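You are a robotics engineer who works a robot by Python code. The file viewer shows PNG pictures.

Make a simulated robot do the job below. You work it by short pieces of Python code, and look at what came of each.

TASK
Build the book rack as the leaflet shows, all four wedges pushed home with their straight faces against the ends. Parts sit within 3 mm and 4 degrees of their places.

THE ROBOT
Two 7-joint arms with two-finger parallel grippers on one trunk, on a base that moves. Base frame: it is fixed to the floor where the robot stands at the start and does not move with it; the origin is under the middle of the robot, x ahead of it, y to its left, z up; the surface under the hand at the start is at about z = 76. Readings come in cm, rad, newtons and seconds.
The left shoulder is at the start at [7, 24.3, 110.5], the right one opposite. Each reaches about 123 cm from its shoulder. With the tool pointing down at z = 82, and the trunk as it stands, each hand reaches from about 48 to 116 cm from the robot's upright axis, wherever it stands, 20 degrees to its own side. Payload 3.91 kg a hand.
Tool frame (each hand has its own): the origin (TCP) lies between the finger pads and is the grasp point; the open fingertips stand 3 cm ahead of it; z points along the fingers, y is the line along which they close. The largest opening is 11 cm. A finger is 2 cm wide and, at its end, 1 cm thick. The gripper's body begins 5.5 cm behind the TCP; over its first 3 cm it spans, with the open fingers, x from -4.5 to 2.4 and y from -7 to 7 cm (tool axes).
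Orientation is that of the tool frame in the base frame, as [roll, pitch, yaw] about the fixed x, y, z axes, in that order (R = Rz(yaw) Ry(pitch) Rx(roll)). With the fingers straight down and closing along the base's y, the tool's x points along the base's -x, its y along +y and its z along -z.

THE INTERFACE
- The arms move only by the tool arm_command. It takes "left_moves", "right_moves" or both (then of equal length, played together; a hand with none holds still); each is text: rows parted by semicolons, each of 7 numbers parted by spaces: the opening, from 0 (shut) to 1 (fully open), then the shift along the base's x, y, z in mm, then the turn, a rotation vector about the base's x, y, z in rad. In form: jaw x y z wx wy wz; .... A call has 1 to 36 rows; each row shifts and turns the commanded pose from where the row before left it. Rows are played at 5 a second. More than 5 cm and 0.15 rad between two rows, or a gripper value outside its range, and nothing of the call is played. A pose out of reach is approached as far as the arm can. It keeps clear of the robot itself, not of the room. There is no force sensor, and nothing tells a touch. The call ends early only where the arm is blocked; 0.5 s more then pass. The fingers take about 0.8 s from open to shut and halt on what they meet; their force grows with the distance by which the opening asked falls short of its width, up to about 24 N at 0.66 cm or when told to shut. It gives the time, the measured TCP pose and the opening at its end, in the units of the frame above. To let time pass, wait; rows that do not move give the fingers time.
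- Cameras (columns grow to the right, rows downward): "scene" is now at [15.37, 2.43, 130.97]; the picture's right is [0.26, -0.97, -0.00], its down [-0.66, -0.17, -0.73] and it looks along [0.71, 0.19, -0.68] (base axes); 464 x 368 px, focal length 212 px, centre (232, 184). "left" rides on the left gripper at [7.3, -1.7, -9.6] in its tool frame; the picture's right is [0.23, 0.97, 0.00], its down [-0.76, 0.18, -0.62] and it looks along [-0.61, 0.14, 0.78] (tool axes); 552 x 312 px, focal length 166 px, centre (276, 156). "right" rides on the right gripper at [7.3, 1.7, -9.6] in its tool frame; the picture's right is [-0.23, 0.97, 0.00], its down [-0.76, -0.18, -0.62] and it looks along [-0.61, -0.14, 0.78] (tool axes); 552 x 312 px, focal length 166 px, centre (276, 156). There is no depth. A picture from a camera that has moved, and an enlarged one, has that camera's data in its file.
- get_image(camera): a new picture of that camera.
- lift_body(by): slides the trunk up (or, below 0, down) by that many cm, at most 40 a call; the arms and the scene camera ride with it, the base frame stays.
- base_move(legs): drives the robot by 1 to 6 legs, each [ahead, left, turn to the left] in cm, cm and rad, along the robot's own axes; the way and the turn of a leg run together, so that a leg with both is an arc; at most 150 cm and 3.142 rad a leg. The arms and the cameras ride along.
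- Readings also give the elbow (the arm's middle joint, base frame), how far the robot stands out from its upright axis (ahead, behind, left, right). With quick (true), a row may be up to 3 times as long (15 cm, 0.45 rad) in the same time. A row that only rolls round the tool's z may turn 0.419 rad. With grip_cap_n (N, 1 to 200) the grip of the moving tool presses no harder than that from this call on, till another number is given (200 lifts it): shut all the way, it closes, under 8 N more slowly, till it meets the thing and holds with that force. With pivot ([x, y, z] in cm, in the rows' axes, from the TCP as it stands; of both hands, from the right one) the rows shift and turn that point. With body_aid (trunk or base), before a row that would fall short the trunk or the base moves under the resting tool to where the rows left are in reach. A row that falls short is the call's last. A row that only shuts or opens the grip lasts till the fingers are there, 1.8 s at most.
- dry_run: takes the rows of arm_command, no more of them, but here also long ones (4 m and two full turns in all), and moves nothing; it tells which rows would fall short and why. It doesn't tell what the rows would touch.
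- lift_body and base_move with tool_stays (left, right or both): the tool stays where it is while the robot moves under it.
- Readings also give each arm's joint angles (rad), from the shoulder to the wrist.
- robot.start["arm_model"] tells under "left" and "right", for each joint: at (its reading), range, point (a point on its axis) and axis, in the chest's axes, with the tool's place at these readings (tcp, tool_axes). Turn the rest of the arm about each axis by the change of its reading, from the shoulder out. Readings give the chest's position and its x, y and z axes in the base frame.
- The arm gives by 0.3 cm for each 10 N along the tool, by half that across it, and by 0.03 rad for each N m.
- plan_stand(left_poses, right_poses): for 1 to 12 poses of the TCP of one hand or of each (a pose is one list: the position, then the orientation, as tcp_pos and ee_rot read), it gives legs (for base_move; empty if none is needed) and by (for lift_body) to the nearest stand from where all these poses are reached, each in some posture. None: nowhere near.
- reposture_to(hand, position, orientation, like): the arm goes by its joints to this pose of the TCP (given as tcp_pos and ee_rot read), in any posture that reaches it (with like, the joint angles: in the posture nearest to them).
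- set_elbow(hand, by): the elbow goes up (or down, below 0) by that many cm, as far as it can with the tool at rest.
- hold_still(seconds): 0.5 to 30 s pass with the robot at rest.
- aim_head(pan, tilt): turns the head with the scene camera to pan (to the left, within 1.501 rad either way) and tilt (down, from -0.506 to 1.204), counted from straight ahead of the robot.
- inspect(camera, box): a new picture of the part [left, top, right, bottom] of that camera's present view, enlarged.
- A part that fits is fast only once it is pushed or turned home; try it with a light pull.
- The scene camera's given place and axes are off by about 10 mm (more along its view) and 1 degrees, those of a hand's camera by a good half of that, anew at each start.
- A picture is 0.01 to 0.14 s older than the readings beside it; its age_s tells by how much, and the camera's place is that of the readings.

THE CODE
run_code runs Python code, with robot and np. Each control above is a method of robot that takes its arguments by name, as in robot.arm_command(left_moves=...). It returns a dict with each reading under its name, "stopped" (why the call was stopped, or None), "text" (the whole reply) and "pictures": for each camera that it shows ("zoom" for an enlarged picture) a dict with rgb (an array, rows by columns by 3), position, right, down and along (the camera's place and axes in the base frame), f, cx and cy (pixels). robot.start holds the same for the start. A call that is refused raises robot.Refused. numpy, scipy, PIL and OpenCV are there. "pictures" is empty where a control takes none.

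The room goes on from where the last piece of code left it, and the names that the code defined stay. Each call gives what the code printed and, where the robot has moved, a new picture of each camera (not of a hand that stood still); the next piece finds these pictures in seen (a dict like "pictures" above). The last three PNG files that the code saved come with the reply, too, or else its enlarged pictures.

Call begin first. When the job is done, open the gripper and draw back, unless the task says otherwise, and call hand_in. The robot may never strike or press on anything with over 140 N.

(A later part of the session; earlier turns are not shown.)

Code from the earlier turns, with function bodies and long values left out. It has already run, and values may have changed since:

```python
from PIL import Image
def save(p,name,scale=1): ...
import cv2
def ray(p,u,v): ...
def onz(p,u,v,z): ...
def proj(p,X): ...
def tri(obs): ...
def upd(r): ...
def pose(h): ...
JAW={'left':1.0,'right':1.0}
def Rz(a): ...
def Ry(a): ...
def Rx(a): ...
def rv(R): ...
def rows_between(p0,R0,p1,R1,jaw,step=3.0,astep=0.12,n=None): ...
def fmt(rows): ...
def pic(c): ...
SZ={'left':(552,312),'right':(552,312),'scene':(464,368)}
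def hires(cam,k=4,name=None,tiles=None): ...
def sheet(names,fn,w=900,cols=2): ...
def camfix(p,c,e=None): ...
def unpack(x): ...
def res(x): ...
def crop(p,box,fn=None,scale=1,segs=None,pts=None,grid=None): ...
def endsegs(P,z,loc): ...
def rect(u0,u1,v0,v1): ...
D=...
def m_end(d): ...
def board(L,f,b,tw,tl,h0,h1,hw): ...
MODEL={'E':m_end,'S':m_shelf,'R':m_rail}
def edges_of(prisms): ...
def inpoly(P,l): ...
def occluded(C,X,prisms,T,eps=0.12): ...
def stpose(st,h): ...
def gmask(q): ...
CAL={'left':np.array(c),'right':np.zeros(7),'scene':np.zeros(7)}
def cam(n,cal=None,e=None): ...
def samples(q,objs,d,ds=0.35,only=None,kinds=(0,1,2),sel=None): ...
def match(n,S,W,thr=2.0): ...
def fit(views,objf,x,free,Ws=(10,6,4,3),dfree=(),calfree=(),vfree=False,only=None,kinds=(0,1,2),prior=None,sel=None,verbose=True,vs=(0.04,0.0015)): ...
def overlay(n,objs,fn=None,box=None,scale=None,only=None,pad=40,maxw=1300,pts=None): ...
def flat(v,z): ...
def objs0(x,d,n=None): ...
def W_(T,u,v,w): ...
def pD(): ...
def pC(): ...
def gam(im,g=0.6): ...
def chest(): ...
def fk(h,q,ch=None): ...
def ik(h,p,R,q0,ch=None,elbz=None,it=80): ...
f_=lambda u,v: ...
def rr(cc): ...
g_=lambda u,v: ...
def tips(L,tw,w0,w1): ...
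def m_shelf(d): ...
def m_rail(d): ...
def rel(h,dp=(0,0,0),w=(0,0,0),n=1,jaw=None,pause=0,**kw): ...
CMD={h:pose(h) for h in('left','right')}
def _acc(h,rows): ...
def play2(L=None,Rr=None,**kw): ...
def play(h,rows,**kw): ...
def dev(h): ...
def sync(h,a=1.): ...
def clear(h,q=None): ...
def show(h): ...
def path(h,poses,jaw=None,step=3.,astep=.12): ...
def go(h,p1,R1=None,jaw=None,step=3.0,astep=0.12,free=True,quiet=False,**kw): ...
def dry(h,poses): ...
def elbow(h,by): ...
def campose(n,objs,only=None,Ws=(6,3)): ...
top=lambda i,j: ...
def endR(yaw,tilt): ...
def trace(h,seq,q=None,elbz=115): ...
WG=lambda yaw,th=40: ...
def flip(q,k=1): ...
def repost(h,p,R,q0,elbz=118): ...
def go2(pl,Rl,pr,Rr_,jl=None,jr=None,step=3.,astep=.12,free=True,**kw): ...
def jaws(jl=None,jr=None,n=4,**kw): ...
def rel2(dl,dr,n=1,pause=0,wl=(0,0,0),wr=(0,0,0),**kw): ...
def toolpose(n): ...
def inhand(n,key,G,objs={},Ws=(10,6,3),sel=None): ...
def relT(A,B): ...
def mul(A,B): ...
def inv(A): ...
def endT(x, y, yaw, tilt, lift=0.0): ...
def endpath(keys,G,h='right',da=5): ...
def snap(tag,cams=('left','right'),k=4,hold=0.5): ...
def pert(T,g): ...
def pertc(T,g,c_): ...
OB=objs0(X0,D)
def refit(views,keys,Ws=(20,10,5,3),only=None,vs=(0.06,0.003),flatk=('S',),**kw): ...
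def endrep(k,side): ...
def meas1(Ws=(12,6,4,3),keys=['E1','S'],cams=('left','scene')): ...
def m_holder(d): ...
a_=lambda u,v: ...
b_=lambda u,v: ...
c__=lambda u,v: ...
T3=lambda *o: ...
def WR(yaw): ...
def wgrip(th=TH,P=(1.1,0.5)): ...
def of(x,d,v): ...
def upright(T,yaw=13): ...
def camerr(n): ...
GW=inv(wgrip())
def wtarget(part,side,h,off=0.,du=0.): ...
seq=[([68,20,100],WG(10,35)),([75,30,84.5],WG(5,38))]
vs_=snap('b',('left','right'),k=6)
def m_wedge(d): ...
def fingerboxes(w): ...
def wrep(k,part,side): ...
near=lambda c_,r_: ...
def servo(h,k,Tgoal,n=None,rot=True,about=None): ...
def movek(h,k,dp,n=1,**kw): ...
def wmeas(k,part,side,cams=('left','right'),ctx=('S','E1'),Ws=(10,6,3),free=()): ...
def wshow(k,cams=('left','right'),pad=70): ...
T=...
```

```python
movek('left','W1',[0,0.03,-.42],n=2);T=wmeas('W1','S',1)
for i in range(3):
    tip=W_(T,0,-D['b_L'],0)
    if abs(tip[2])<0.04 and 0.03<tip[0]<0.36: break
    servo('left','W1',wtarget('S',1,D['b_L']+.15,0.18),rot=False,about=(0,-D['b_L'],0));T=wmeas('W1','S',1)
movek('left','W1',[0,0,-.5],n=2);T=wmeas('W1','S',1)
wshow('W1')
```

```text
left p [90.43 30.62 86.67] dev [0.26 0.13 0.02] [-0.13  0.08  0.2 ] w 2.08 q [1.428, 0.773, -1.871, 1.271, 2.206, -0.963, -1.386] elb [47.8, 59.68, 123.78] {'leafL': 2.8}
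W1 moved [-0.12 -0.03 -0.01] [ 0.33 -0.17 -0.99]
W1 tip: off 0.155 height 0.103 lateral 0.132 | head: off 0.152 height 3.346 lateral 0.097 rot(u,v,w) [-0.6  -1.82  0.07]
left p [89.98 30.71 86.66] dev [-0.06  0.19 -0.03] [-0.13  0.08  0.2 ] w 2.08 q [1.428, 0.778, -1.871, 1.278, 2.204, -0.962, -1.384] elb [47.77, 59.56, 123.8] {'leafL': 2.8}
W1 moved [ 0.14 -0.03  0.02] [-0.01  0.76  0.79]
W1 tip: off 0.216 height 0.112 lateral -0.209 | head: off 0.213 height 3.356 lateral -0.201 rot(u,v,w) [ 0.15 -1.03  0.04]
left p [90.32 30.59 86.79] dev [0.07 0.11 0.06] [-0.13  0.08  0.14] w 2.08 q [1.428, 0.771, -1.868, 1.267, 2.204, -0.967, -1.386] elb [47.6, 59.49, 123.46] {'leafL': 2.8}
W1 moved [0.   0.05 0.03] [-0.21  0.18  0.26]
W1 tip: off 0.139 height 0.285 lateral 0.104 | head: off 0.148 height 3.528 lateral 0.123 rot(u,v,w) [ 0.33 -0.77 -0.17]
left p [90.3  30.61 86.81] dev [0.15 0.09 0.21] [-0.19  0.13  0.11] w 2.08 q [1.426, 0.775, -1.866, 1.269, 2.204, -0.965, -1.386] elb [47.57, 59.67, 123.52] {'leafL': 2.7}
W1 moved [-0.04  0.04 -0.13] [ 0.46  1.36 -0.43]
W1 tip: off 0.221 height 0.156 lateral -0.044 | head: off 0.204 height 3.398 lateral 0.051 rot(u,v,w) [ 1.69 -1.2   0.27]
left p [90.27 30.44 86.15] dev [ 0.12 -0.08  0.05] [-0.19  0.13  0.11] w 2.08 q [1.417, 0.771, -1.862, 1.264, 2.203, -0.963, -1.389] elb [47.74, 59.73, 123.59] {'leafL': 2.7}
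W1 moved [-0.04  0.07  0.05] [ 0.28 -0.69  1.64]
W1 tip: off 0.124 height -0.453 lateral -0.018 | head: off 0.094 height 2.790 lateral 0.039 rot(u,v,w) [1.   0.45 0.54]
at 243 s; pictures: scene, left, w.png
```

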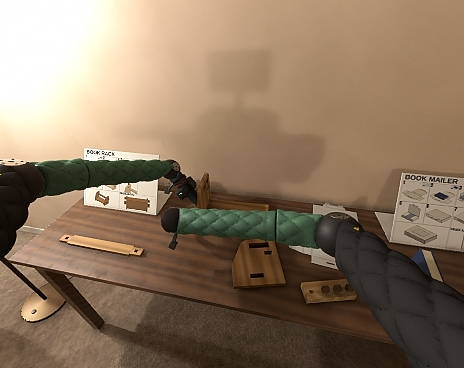

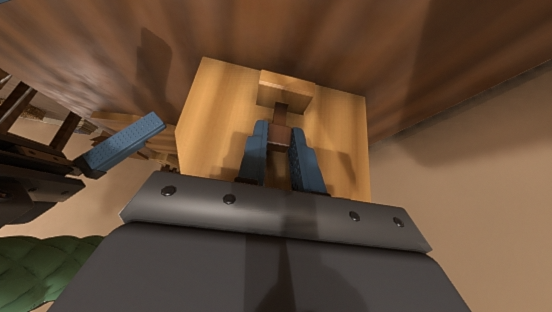

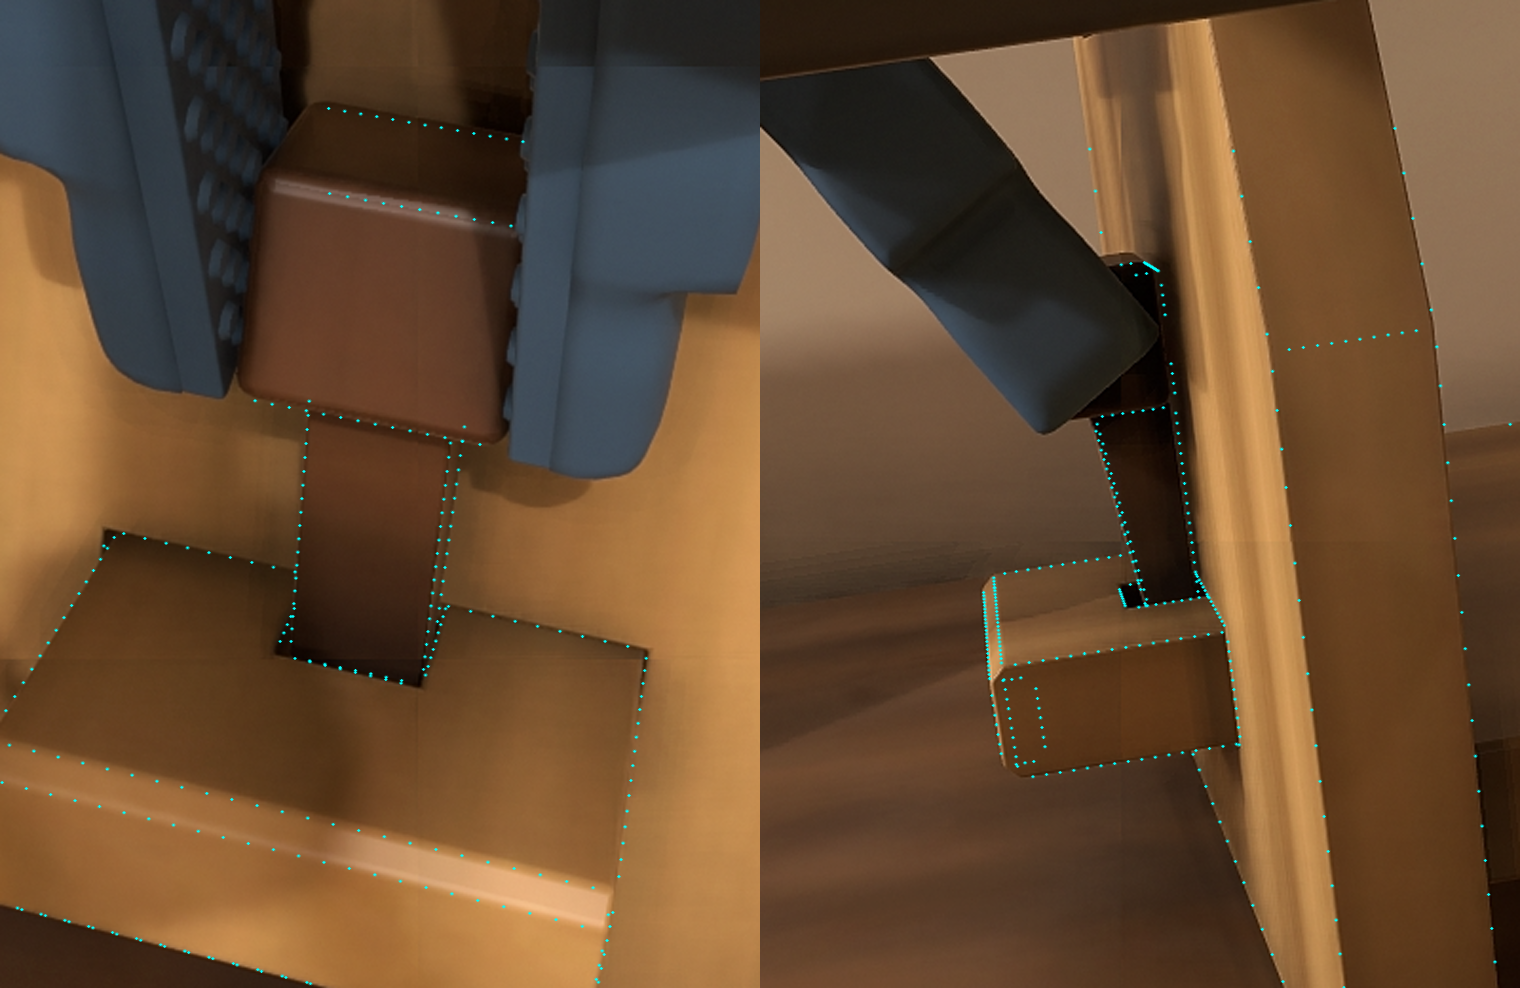

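```python
movek('left','W1',[0.04,-.06,-1.6],n=6);T=wmeas('W1','S',1)
movek('left','W1',[0,0,-.75],n=4);T=wmeas('W1','S',1,free=['S','E1']);endrep('E1',1)
wshow('W1')
```

```text
left p [90.36 30.41 84.6 ] dev [ 0.17 -0.05  0.1 ] [-0.02  0.18  0.08] w 2.08 q [1.4, 0.757, -1.868, 1.241, 2.211, -0.953, -1.41] elb [48.04, 58.61, 122.82] {'leafL': 2.5}
W1 moved [-0.08  0.05  0.03] [-0.74 -0.46 -0.23]
W1 tip: off 0.121 height -1.952 lateral 0.049 | head: off 0.123 height 1.291 lateral 0.083 rot(u,v,w) [ 0.59  0.19 -0.03]
left p [90.28 30.5  83.94] dev [0.09 0.04 0.19] [-0.3   0.13  0.17] w 2.08 q [1.388, 0.752, -1.862, 1.23, 2.211, -0.951, -1.419] elb [47.92, 58.9, 122.24] {'leafL': 2.5}
W1 moved [-0.01 -0.1  -0.11] [-0.39 -0.52  0.03]
S moved [-0.01 -0.03] [-0.06]
E1 moved [-0.02 -0.03 -0.01] [-0.03  0.06 -0.1 ]
W1 tip: off 0.080 height -2.698 lateral -0.012 | head: off 0.120 height 0.545 lateral -0.010 rot(u,v,w) [ 0.03  0.36 -0.71]
E1 slot centre at inner face: du 0.023  gap to shoulder 0.012 dz -0.052 rot [ 0.13 -0.04  0.37]
at 247 s; pictures: scene, left, w.png
```

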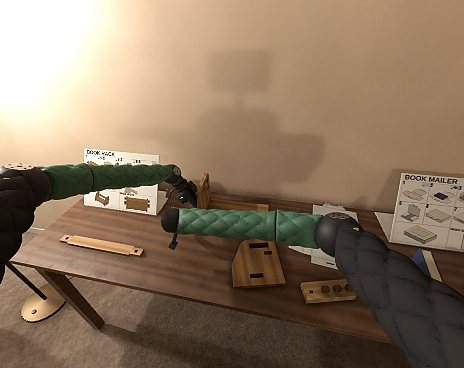

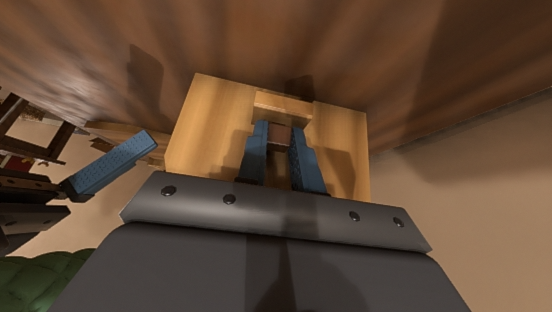

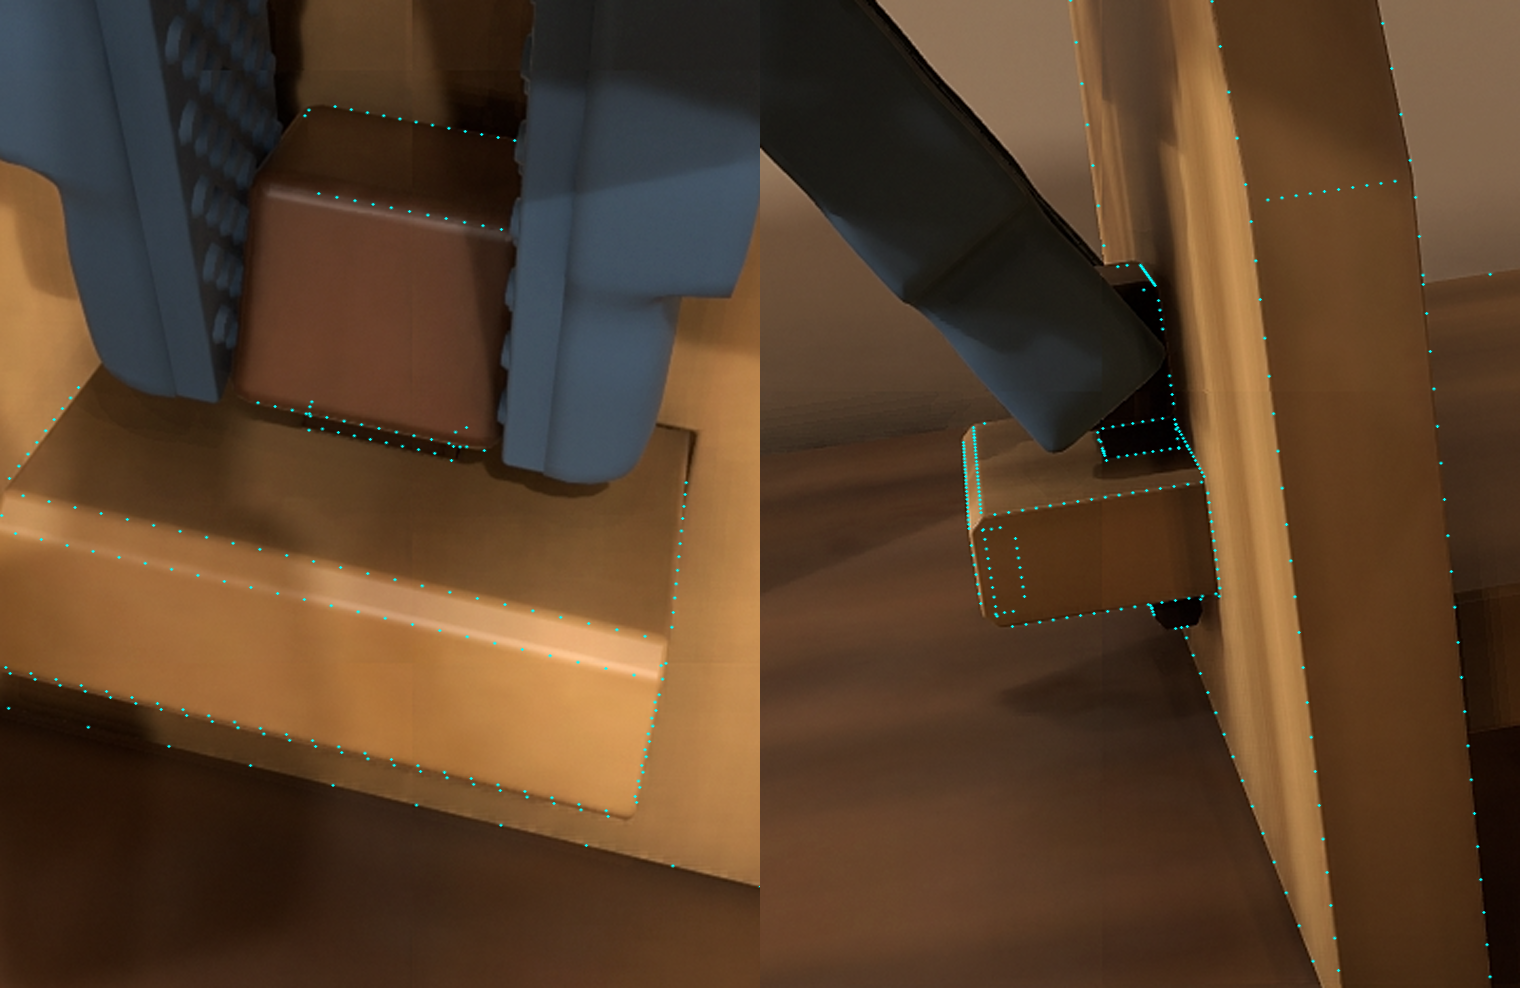

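```python
movek('left','W1',[0.0,-.1,-.2],n=1);T=wmeas('W1','S',1)
for i in range(2):
    movek('left','W1',[0,0,-.2],n=1);T=wmeas('W1','S',1)
refit(['Lb','Rb'],['S','E1'],Ws=(6,3),only=['S','E1'],verbose=False);endrep('E1',1)
wshow('W1')
```

```text
left p [90.32 30.41 83.61] dev [0.13 0.05 0.06] [-0.19  0.23  0.05] w 2.08 q [1.384, 0.752, -1.861, 1.229, 2.211, -0.949, -1.419] elb [47.93, 58.45, 122.13] {'leafL': 2.5}
W1 moved [-0.19  0.13  0.08] [-1.57 -1.59  4.82]
W1 tip: off 0.031 height -2.891 lateral 0.044 | head: off 0.149 height 0.349 lateral -0.052 rot(u,v,w) [-1.59  5.12 -2.16]
left p [90.33 30.47 83.43] dev [0.14 0.11 0.08] [-0.08  0.13  0.23] w 2.08 q [1.382, 0.75, -1.861, 1.227, 2.21, -0.948, -1.419] elb [48.07, 58.57, 121.78] {'leafL': 2.5}
W1 moved [ 0.15 -0.11  0.04] [ 0.33  1.98 -4.78]
W1 tip: off 0.019 height -3.043 lateral -0.009 | head: off 0.116 height 0.199 lateral 0.010 rot(u,v,w) [ 0.36  0.54 -1.71]
left p [90.28 30.35 83.51] dev [ 0.09 -0.01  0.36] [-0.36  0.04  0.12] w 2.08 q [1.379, 0.75, -1.857, 1.223, 2.21, -0.948, -1.424] elb [47.92, 58.43, 121.86] {'leafL': 2.6}
W1 moved [ 0.17 -0.08 -0.16] [ 3.3   0.51 -0.26]
W1 tip: off 0.032 height -3.130 lateral 0.076 | head: off -0.042 height 0.112 lateral 0.120 rot(u,v,w) [0.79 0.19 1.3 ]
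S moved [ 0.05 -0.01] [-0.15]
E1 moved [ 0.07 -0.03  0.01] [-0.01 -0.17 -0.01]
E1 slot centre at inner face: du 0.017  gap to shoulder -0.003 dz -0.041 rot [ 0.12 -0.2   0.51]
at 250 s; pictures: scene, left, w.png
```

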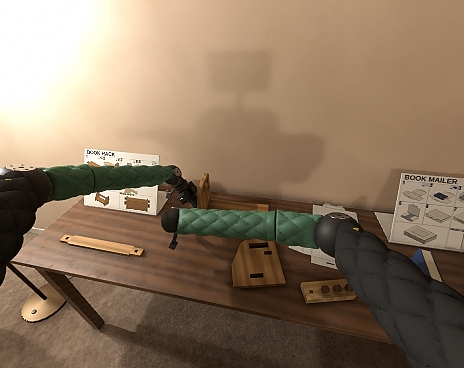

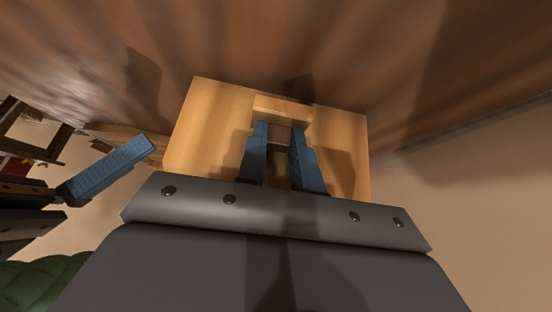

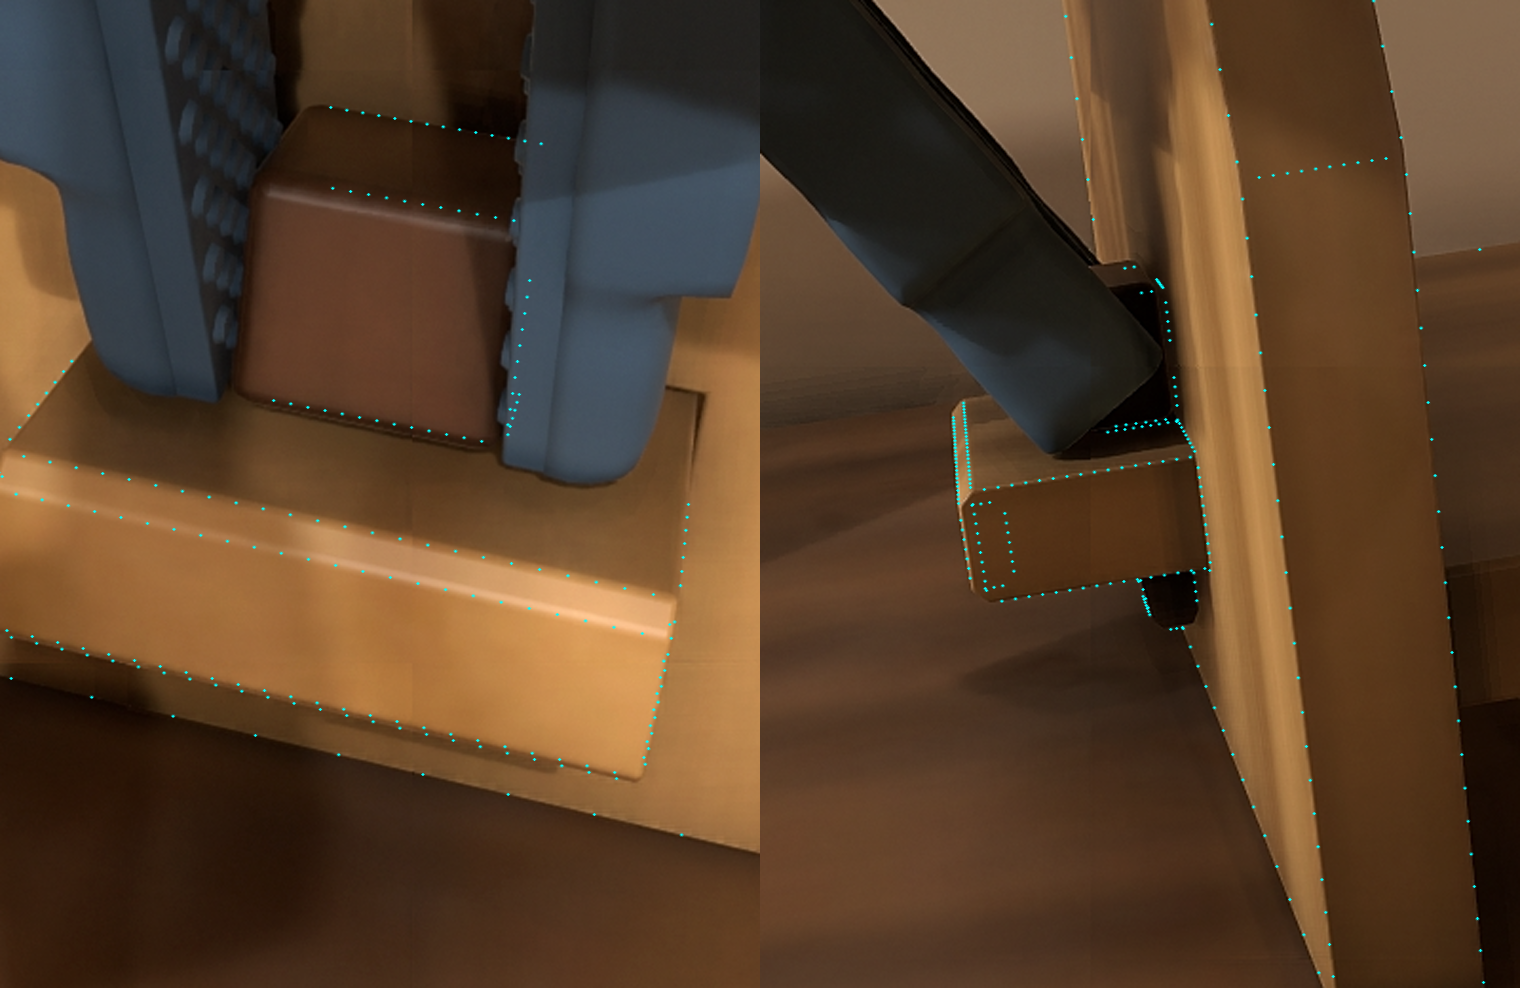

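```python
rel('left',[0,0,.25],pause=1);jaws(3.2/11,None,4)
rel('left',[0.08,.1,.55],n=2,pause=1);show('left')
OB['W1']=wtarget('S',1,0.1,0.03)
def wmeas(k,part,side,cams=('left','right'),ctx=('S','E1'),Ws=(10,6,3),free=(),pr=0.02):
    vs_=snap('b',cams,k=6)
    refit(vs_,[k]+list(free),Ws=Ws,only=list(ctx)+[k],verbose=False,prior=lambda x,d:x[k][3:]/pr);return wrep(k,part,side)
T=wmeas('W1','S',1);wshow('W1');Image.open('w.png').save('w0.png')
jaws(0,None,6)
for i in range(3):
    rel('left',[0,0,-.25],pause=2);show('left');T=wmeas('W1','S',1,Ws=(6,3))
wshow('W1')
```

```text
left p [90.39 30.5  83.42] dev [0.2  0.14 0.02] [0.27 0.27 0.08] w 3.17 q [1.382, 0.75, -1.861, 1.227, 2.203, -0.949, -1.414] elb [48.27, 58.45, 121.84] {'leafL': 2.7}
left p [90.35 30.57 84.08] dev [0.08 0.11 0.13] [0.27 0.27 0.08] w 3.19 q [1.405, 0.752, -1.881, 1.236, 2.218, -0.949, -1.414] elb [48.01, 58.94, 122.34] {'leafL': 2.5}
W1 moved [ 0.03 -0.02 -0.03] [ 0.04 -0.38  0.49]
W1 tip: off 0.015 height -3.172 lateral 0.061 | head: off 0.013 height 0.071 lateral 0.039 rot(u,v,w) [-0.38  0.49  0.04]
left p [90.37 30.54 84.06] dev [0.1  0.08 0.11] [0.04 0.27 0.02] w 2.13 q [1.403, 0.752, -1.88, 1.236, 2.217, -0.948, -1.415] elb [48.04, 58.59, 122.22] {'leafL': 2.5}
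left p [90.35 30.54 84.04] dev [0.08 0.08 0.34] [-0.08 -0.11  0.15] w 2.13 q [1.4, 0.754, -1.876, 1.237, 2.217, -0.942, -1.417] elb [47.98, 58.39, 122.37] {'leafL': 2.5}
W1 moved [ 0.04 -0.01 -0.  ] [-0.24 -0.05 -0.15]
W1 tip: off -0.010 height -3.172 lateral 0.104 | head: off 0.001 height 0.072 lateral 0.079 rot(u,v,w) [-0.44  0.34 -0.21]
left p [90.34 30.47 83.92] dev [0.07 0.01 0.47] [-0.31 -0.2   0.1 ] w 2.13 q [1.396, 0.754, -1.871, 1.23, 2.22, -0.946, -1.424] elb [47.74, 58.65, 122.16] {'leafL': 2.4}
W1 moved [ 0.05 -0.03 -0.02] [0.45 0.53 0.33]
W1 tip: off -0.011 height -3.201 lateral 0.119 | head: off -0.025 height 0.042 lateral 0.124 rot(u,v,w) [0.09 0.67 0.24]
left p [90.36 30.49 83.91] dev [0.09 0.03 0.71] [-0.31 -0.01 -0.08] w 2.13 q [1.393, 0.749, -1.869, 1.223, 2.224, -0.953, -1.429] elb [48.05, 58.71, 121.86] {'leafL': 2.5}
W1 moved [ 0.05 -0.05 -0.01] [ 0.72 -0.19  0.22]
W1 tip: off -0.008 height -3.225 lateral 0.189 | head: off -0.062 height 0.018 lateral 0.184 rot(u,v,w) [-0.1   0.89  0.96]
at 258 s; pictures: scene, left, w0.png, w.png
```

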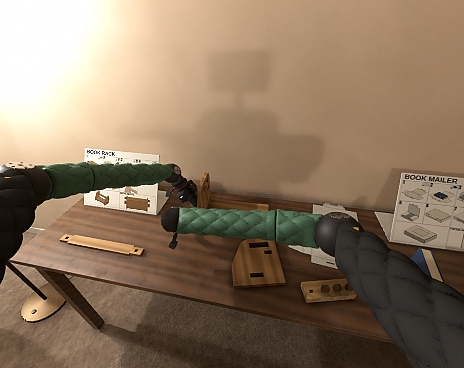

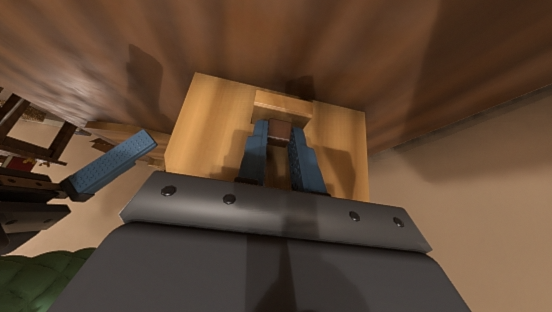

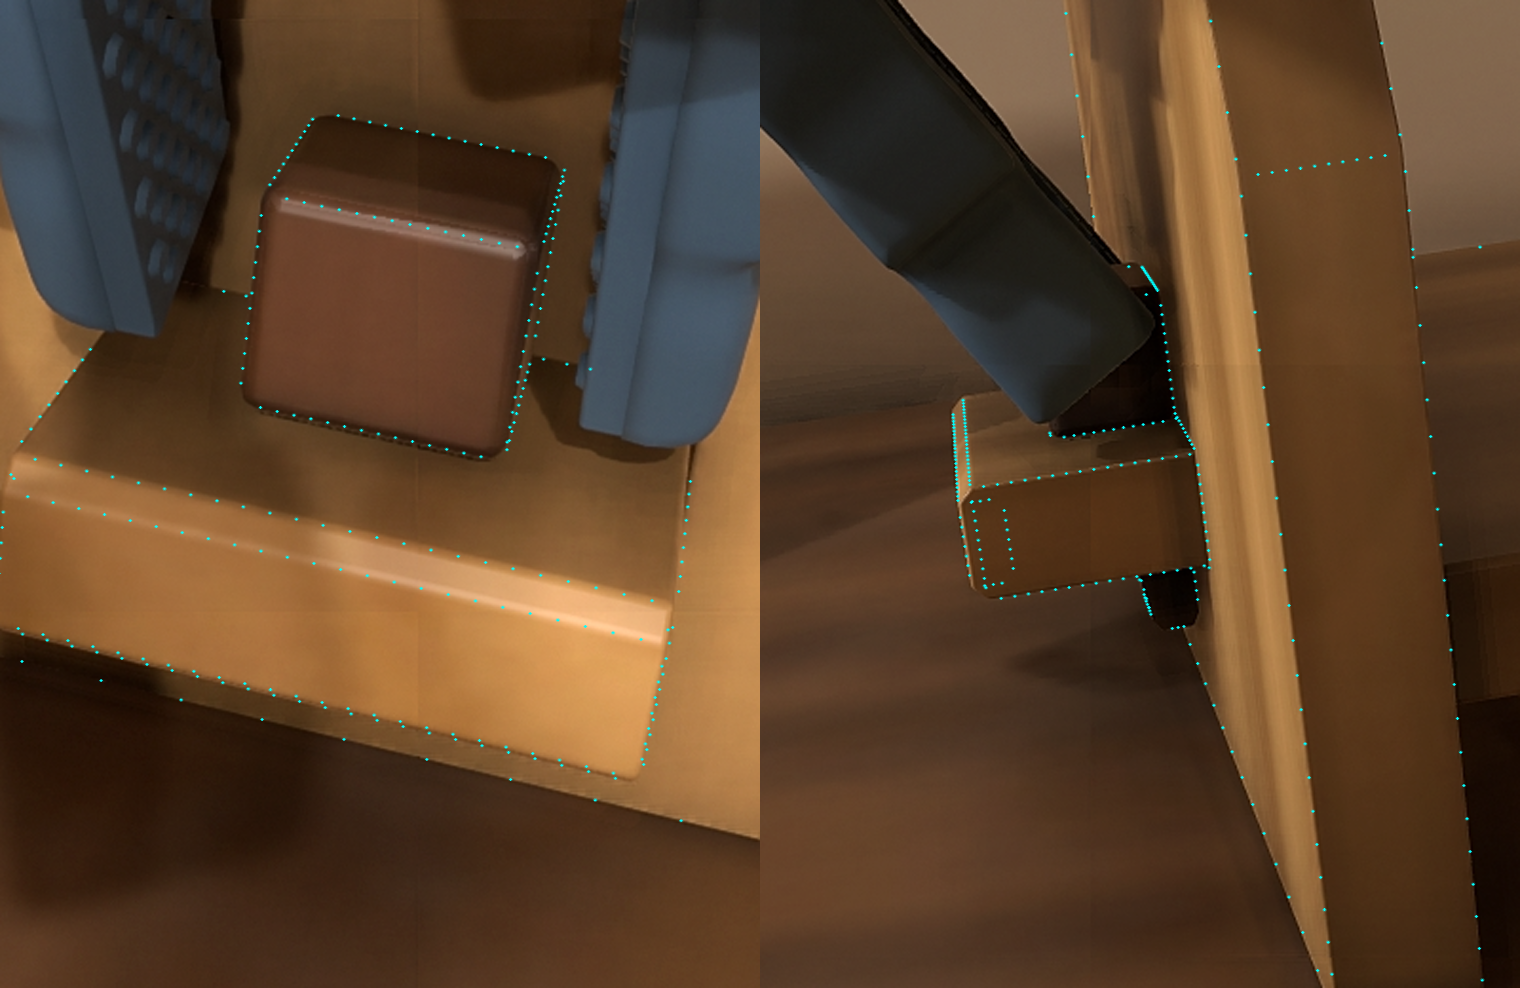

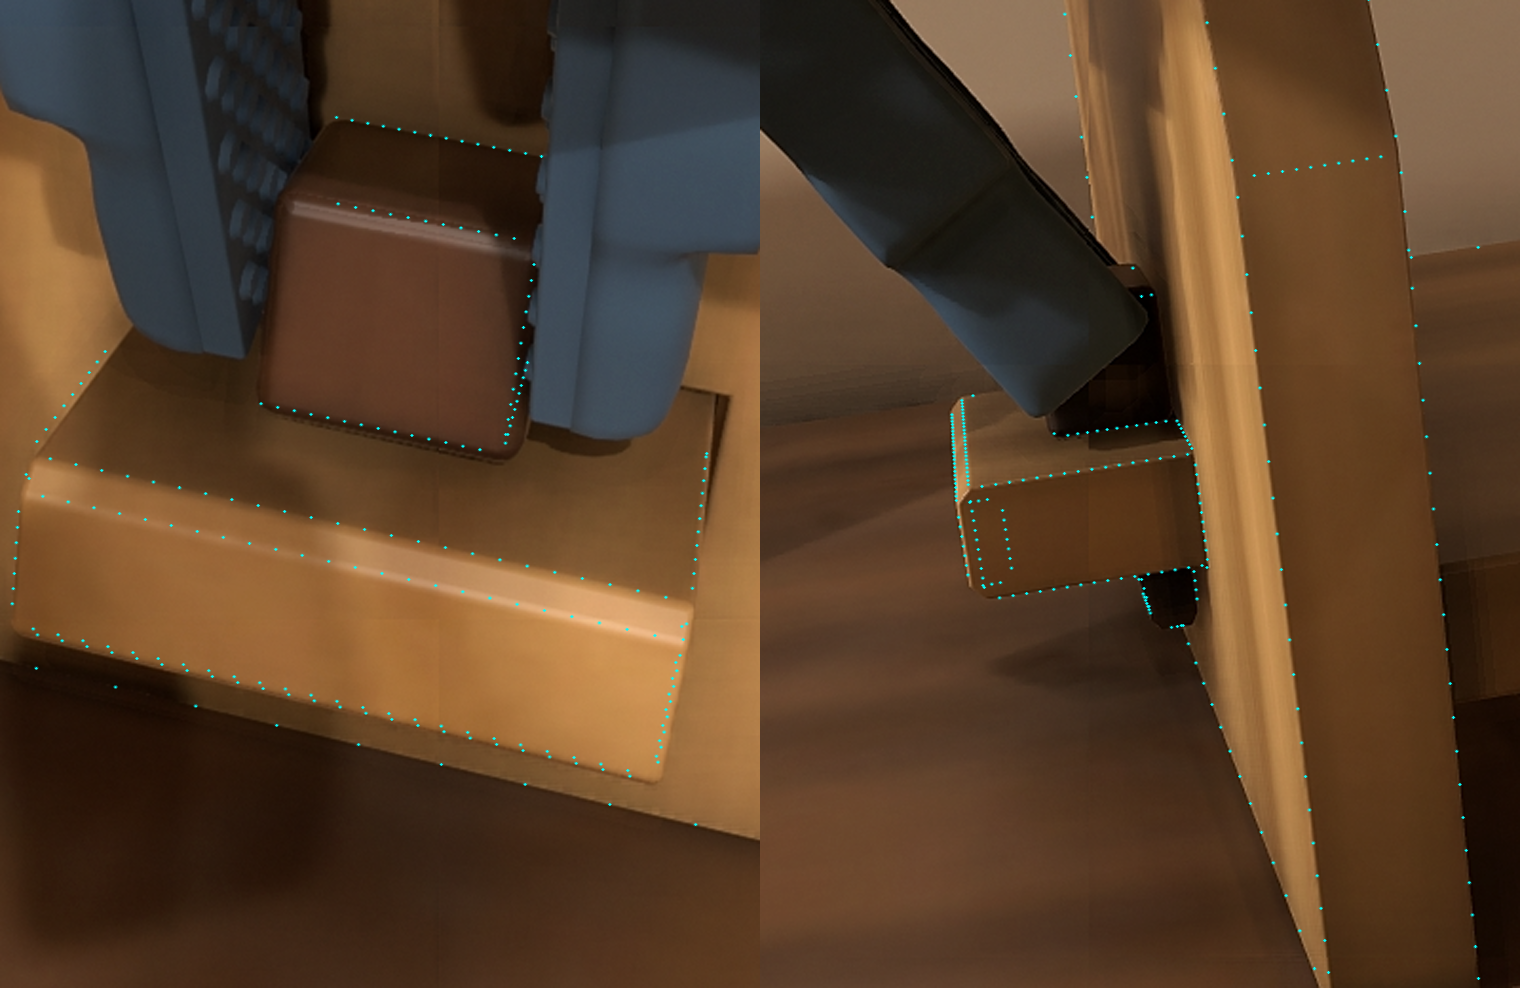

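```python
rel('left',[0,0,.7],n=3,pause=2);show('left');snap('p0',('right',),k=6)
rel('left',[0,0,.4],n=2,pause=2);show('left');snap('p1',('right',),k=6)
c_=proj(cam('Rp0'),W_(OB['W1'],.6,-2,0))[0]
Image.fromarray(np.hstack([gam(crop(cam(n),[*(c_-[200,260]),*(c_+[200,260])],None,1.9),.7)[::-1,::-1] for n in('Rp0','Rp1')])).save('a.png')
```

```text
left p [90.32 30.45 83.94] dev [ 0.05 -0.01  0.04] [-0.02  0.08  0.09] w 2.13 q [1.398, 0.756, -1.871, 1.239, 2.21, -0.946, -1.41] elb [48.09, 58.66, 122.34] {'leafL': 2.5}
left p [90.33 30.37 84.33] dev [ 0.06 -0.09  0.03] [-0.02  0.18  0.02] w 2.13 q [1.401, 0.757, -1.869, 1.241, 2.208, -0.951, -1.407] elb [47.94, 58.52, 122.33] {'leafL': 2.5}
at 261 s; pictures: scene, left, a.png
```

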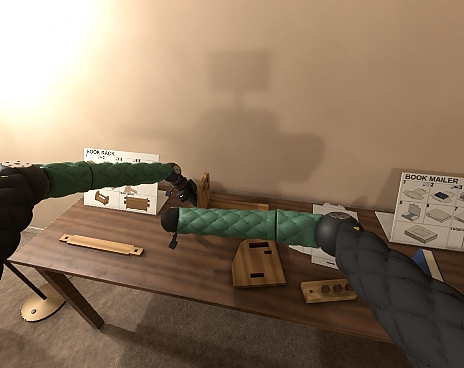

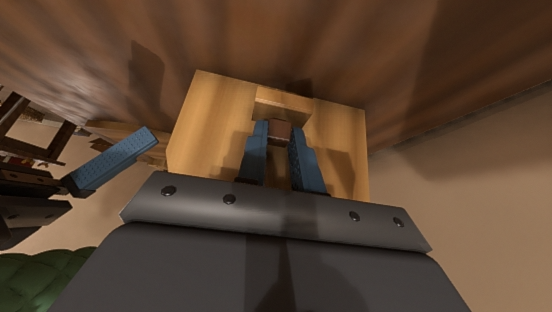

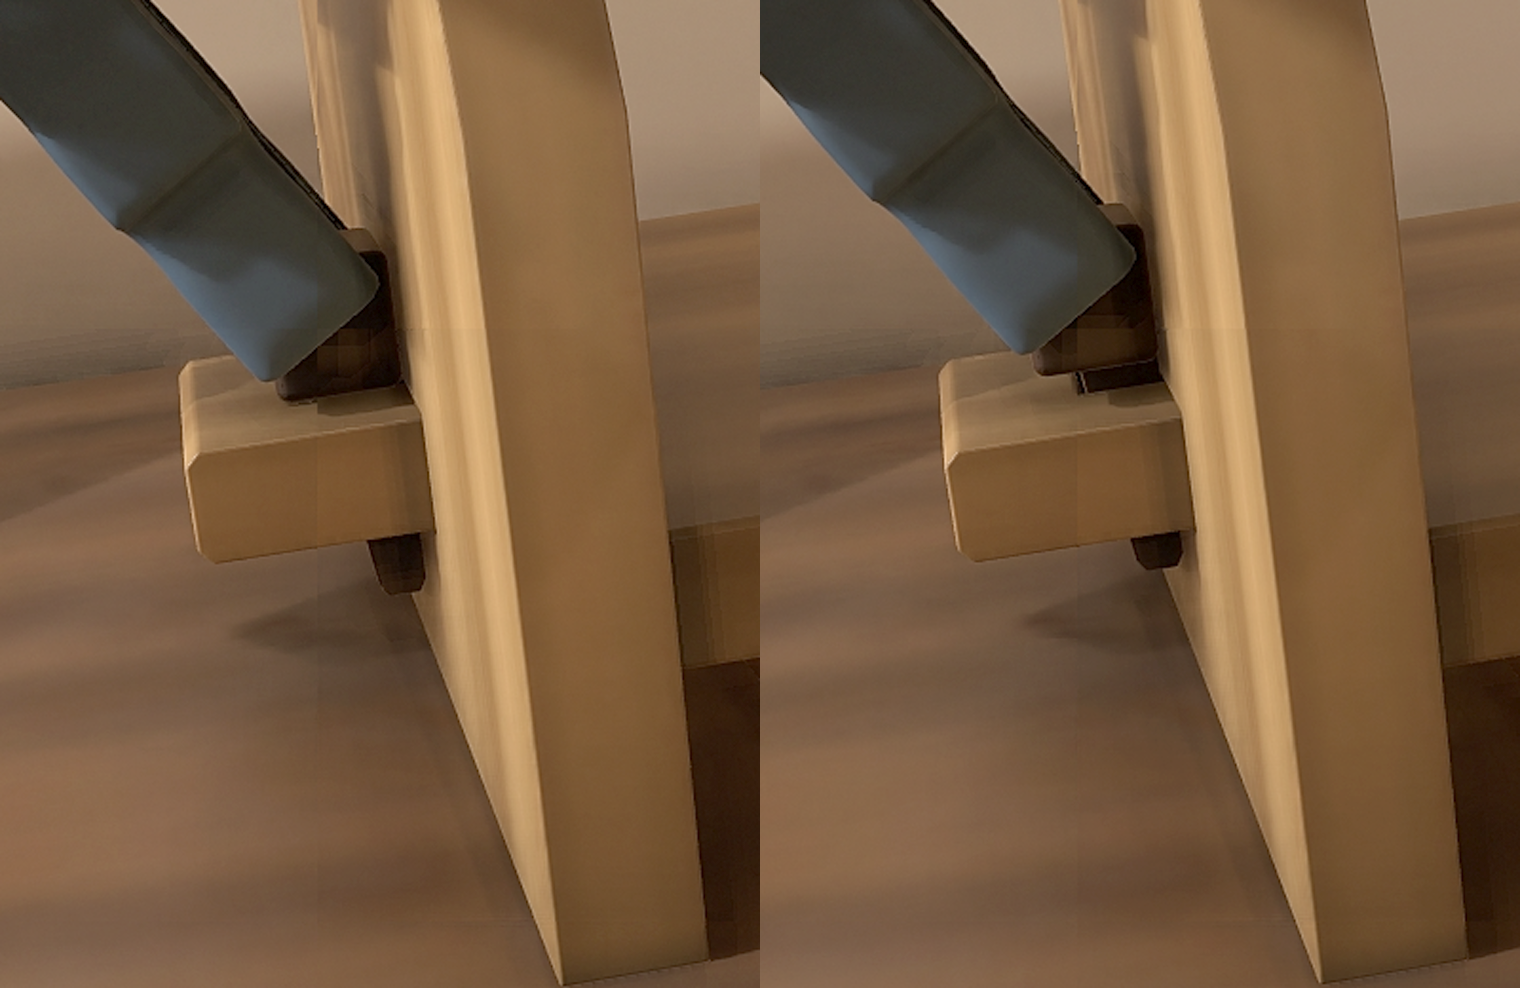

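```python
def zoomat(c_,X,w=92):
    q=camfix(dict(robot.get_image(camera=c_)['pictures'][c_]),CAL[c_]);u,v=proj(q,X)[0];W,H=SZ[c_];h_=w*H/W
    return [round(u-w/2),round(v-h_/2),round(u-w/2)+w,round(round(v-h_/2)+h_)]
bx=zoomat('right',W_(OB['W1'],.6,-1.2,0));print(bx)
def zavg(c_,bx,n=2): return np.mean([robot.inspect(camera=c_,box=bx)['pictures']['zoom']['rgb'].astype(np.float32) for i in range(n)],0)
seqim=[];
for dz in(0,-.3,-.2,-.2,-.2,-.3,-.3):
    if dz: rel('left',[0,0,dz],pause=3)
    show('left');seqim.append(zavg('right',bx))
Image.fromarray(np.vstack([np.hstack([cv2.resize(gam(seqim[i+4*j if i+4*j<len(seqim) else -1][:,176:376].astype(np.uint8),.6),None,fx=2,fy=2,interpolation=cv2.INTER_CUBIC)[::-1,::-1] for i in range(4)]) for j in range(2)])).save('a.png')
```

```text
[225, 120, 317, 172]
left p [90.33 30.37 84.33] dev [ 0.06 -0.09  0.03] [-0.02  0.18  0.02] w 2.13 q [1.401, 0.757, -1.869, 1.241, 2.208, -0.951, -1.407] elb [47.94, 58.52, 122.33] {'leafL': 2.5}
left p [90.38 30.51 84.01] dev [0.11 0.05 0.01] [-0.02  0.18  0.02] w 2.13 q [1.398, 0.754, -1.868, 1.236, 2.208, -0.951, -1.412] elb [48.21, 58.95, 122.24] {'leafL': 2.5}
left p [90.37 30.63 83.89] dev [0.1  0.17 0.09] [-0.08  0.08 -0.03] w 2.13 q [1.393, 0.754, -1.864, 1.234, 2.21, -0.951, -1.415] elb [48.09, 58.78, 122.15] {'leafL': 2.6}
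left p [90.39 30.63 83.89] dev [0.12 0.17 0.29] [-0.25  0.04 -0.11] w 2.13 q [1.401, 0.75, -1.88, 1.23, 2.225, -0.948, -1.424] elb [47.92, 58.48, 122.26] {'leafL': 2.6}
left p [90.4  30.64 83.88] dev [0.13 0.18 0.48] [-0.31  0.04  0.  ] w 2.13 q [1.398, 0.75, -1.878, 1.227, 2.227, -0.949, -1.428] elb [48.29, 58.65, 122.1] {'leafL': 2.5}
left p [90.41 30.66 83.85] dev [0.14 0.2  0.75] [-0.36  0.09 -0.2 ] w 2.13 q [1.395, 0.749, -1.873, 1.22, 2.231, -0.953, -1.433] elb [48.07, 58.58, 122.04] {'leafL': 2.4}
left p [90.33 30.6  83.76] dev [0.06 0.14 0.96] [-0.65  0.04 -0.11] w 2.13 q [1.389, 0.749, -1.869, 1.218, 2.231, -0.951, -1.436] elb [48.34, 58.39, 121.82] {'leafL': 2.4}
at 266 s; pictures: scene, left, a.png
```

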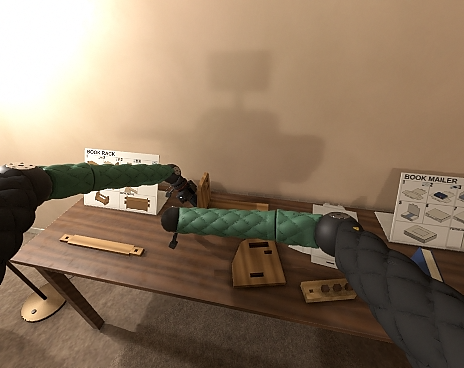

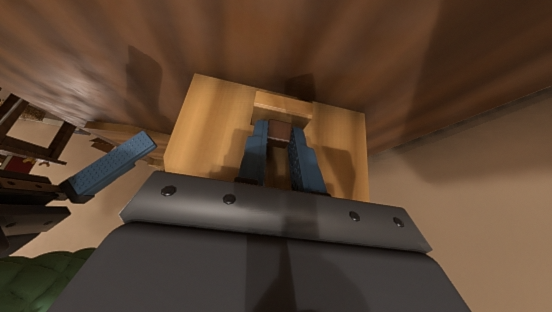

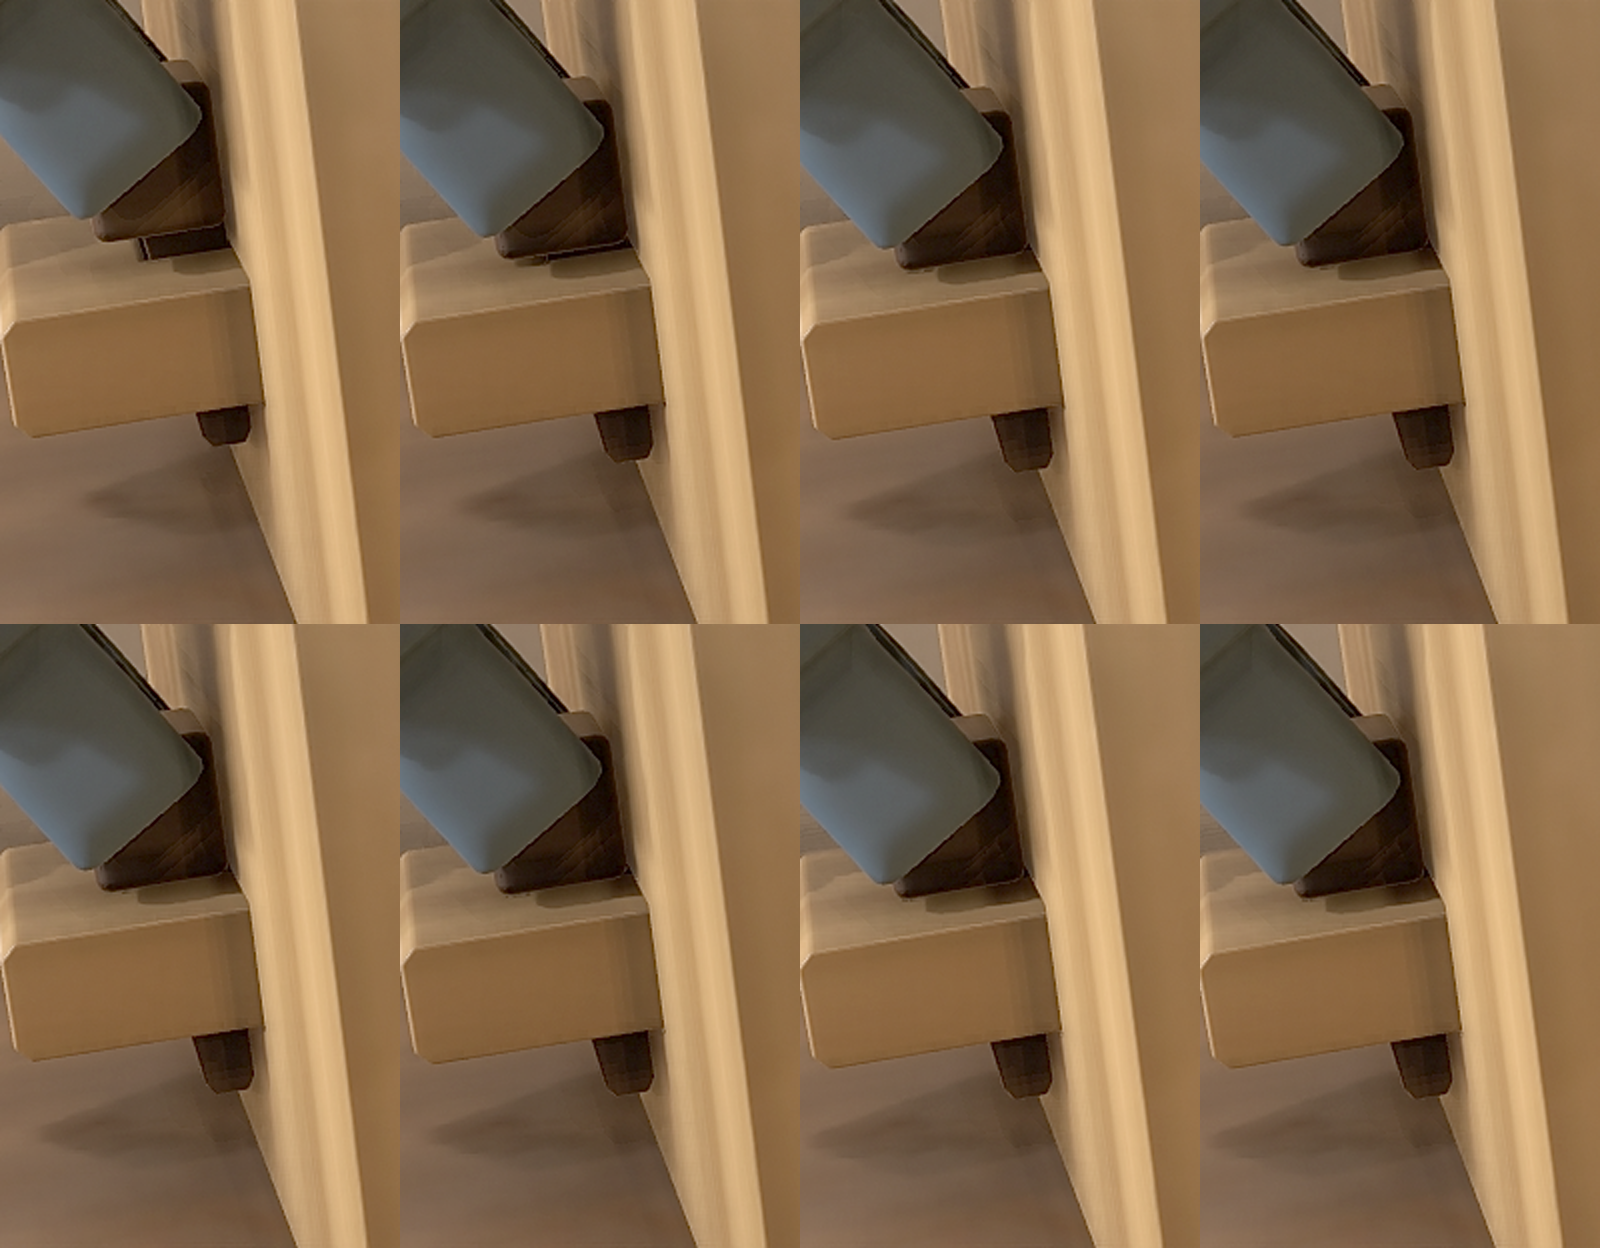

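```python
rel('left',[0.05,0.05,.92],n=3,pause=2);show('left');seqim=[zavg('right',bx)]
jaws(2.8/11,None,4);seqim.append(zavg('right',bx))
jaws(0,None,10,grip_cap_n=2);seqim.append(zavg('right',bx))
rel('left',[0,0,.35],n=3,pause=2);show('left');seqim.append(zavg('right',bx))
def strip(seqim,fn,x0=176,x1=376): Image.fromarray(np.hstack([cv2.resize(gam(s_[:,x0:x1].astype(np.uint8),.6),None,fx=2,fy=2,interpolation=cv2.INTER_CUBIC)[::-1,::-1] for s_ in seqim])).save(fn)
strip(seqim,'a.png')
```

```text
left p [90.39 30.6  83.85] dev [0.07 0.09 0.13] [-0.07  0.23 -0.12] w 2.13 q [1.398, 0.752, -1.873, 1.23, 2.217, -0.951, -1.419] elb [48.18, 58.58, 122.0] {'leafL': 2.5}
left p [90.44 30.42 83.82] dev [ 0.12 -0.09  0.1 ] [-0.13  0.23 -0.06] w 2.81 q [1.396, 0.752, -1.871, 1.23, 2.217, -0.951, -1.419] elb [48.18, 58.58, 122.0] {'leafL': 2.5}
left p [90.4  30.42 83.83] dev [ 0.08 -0.09  0.11] [-0.19  0.13 -0.23] w 2.2 q [1.393, 0.752, -1.868, 1.229, 2.215, -0.951, -1.422] elb [48.1, 58.87, 122.14] {'leafL': 2.5}
left p [90.5  30.55 84.18] dev [0.18 0.04 0.11] [-0.19  0.13 -0.23] w 2.2 q [1.398, 0.756, -1.866, 1.236, 2.211, -0.953, -1.415] elb [47.86, 58.57, 121.97] {'leafL': 2.5}
at 273 s; pictures: scene, left, a.png
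```

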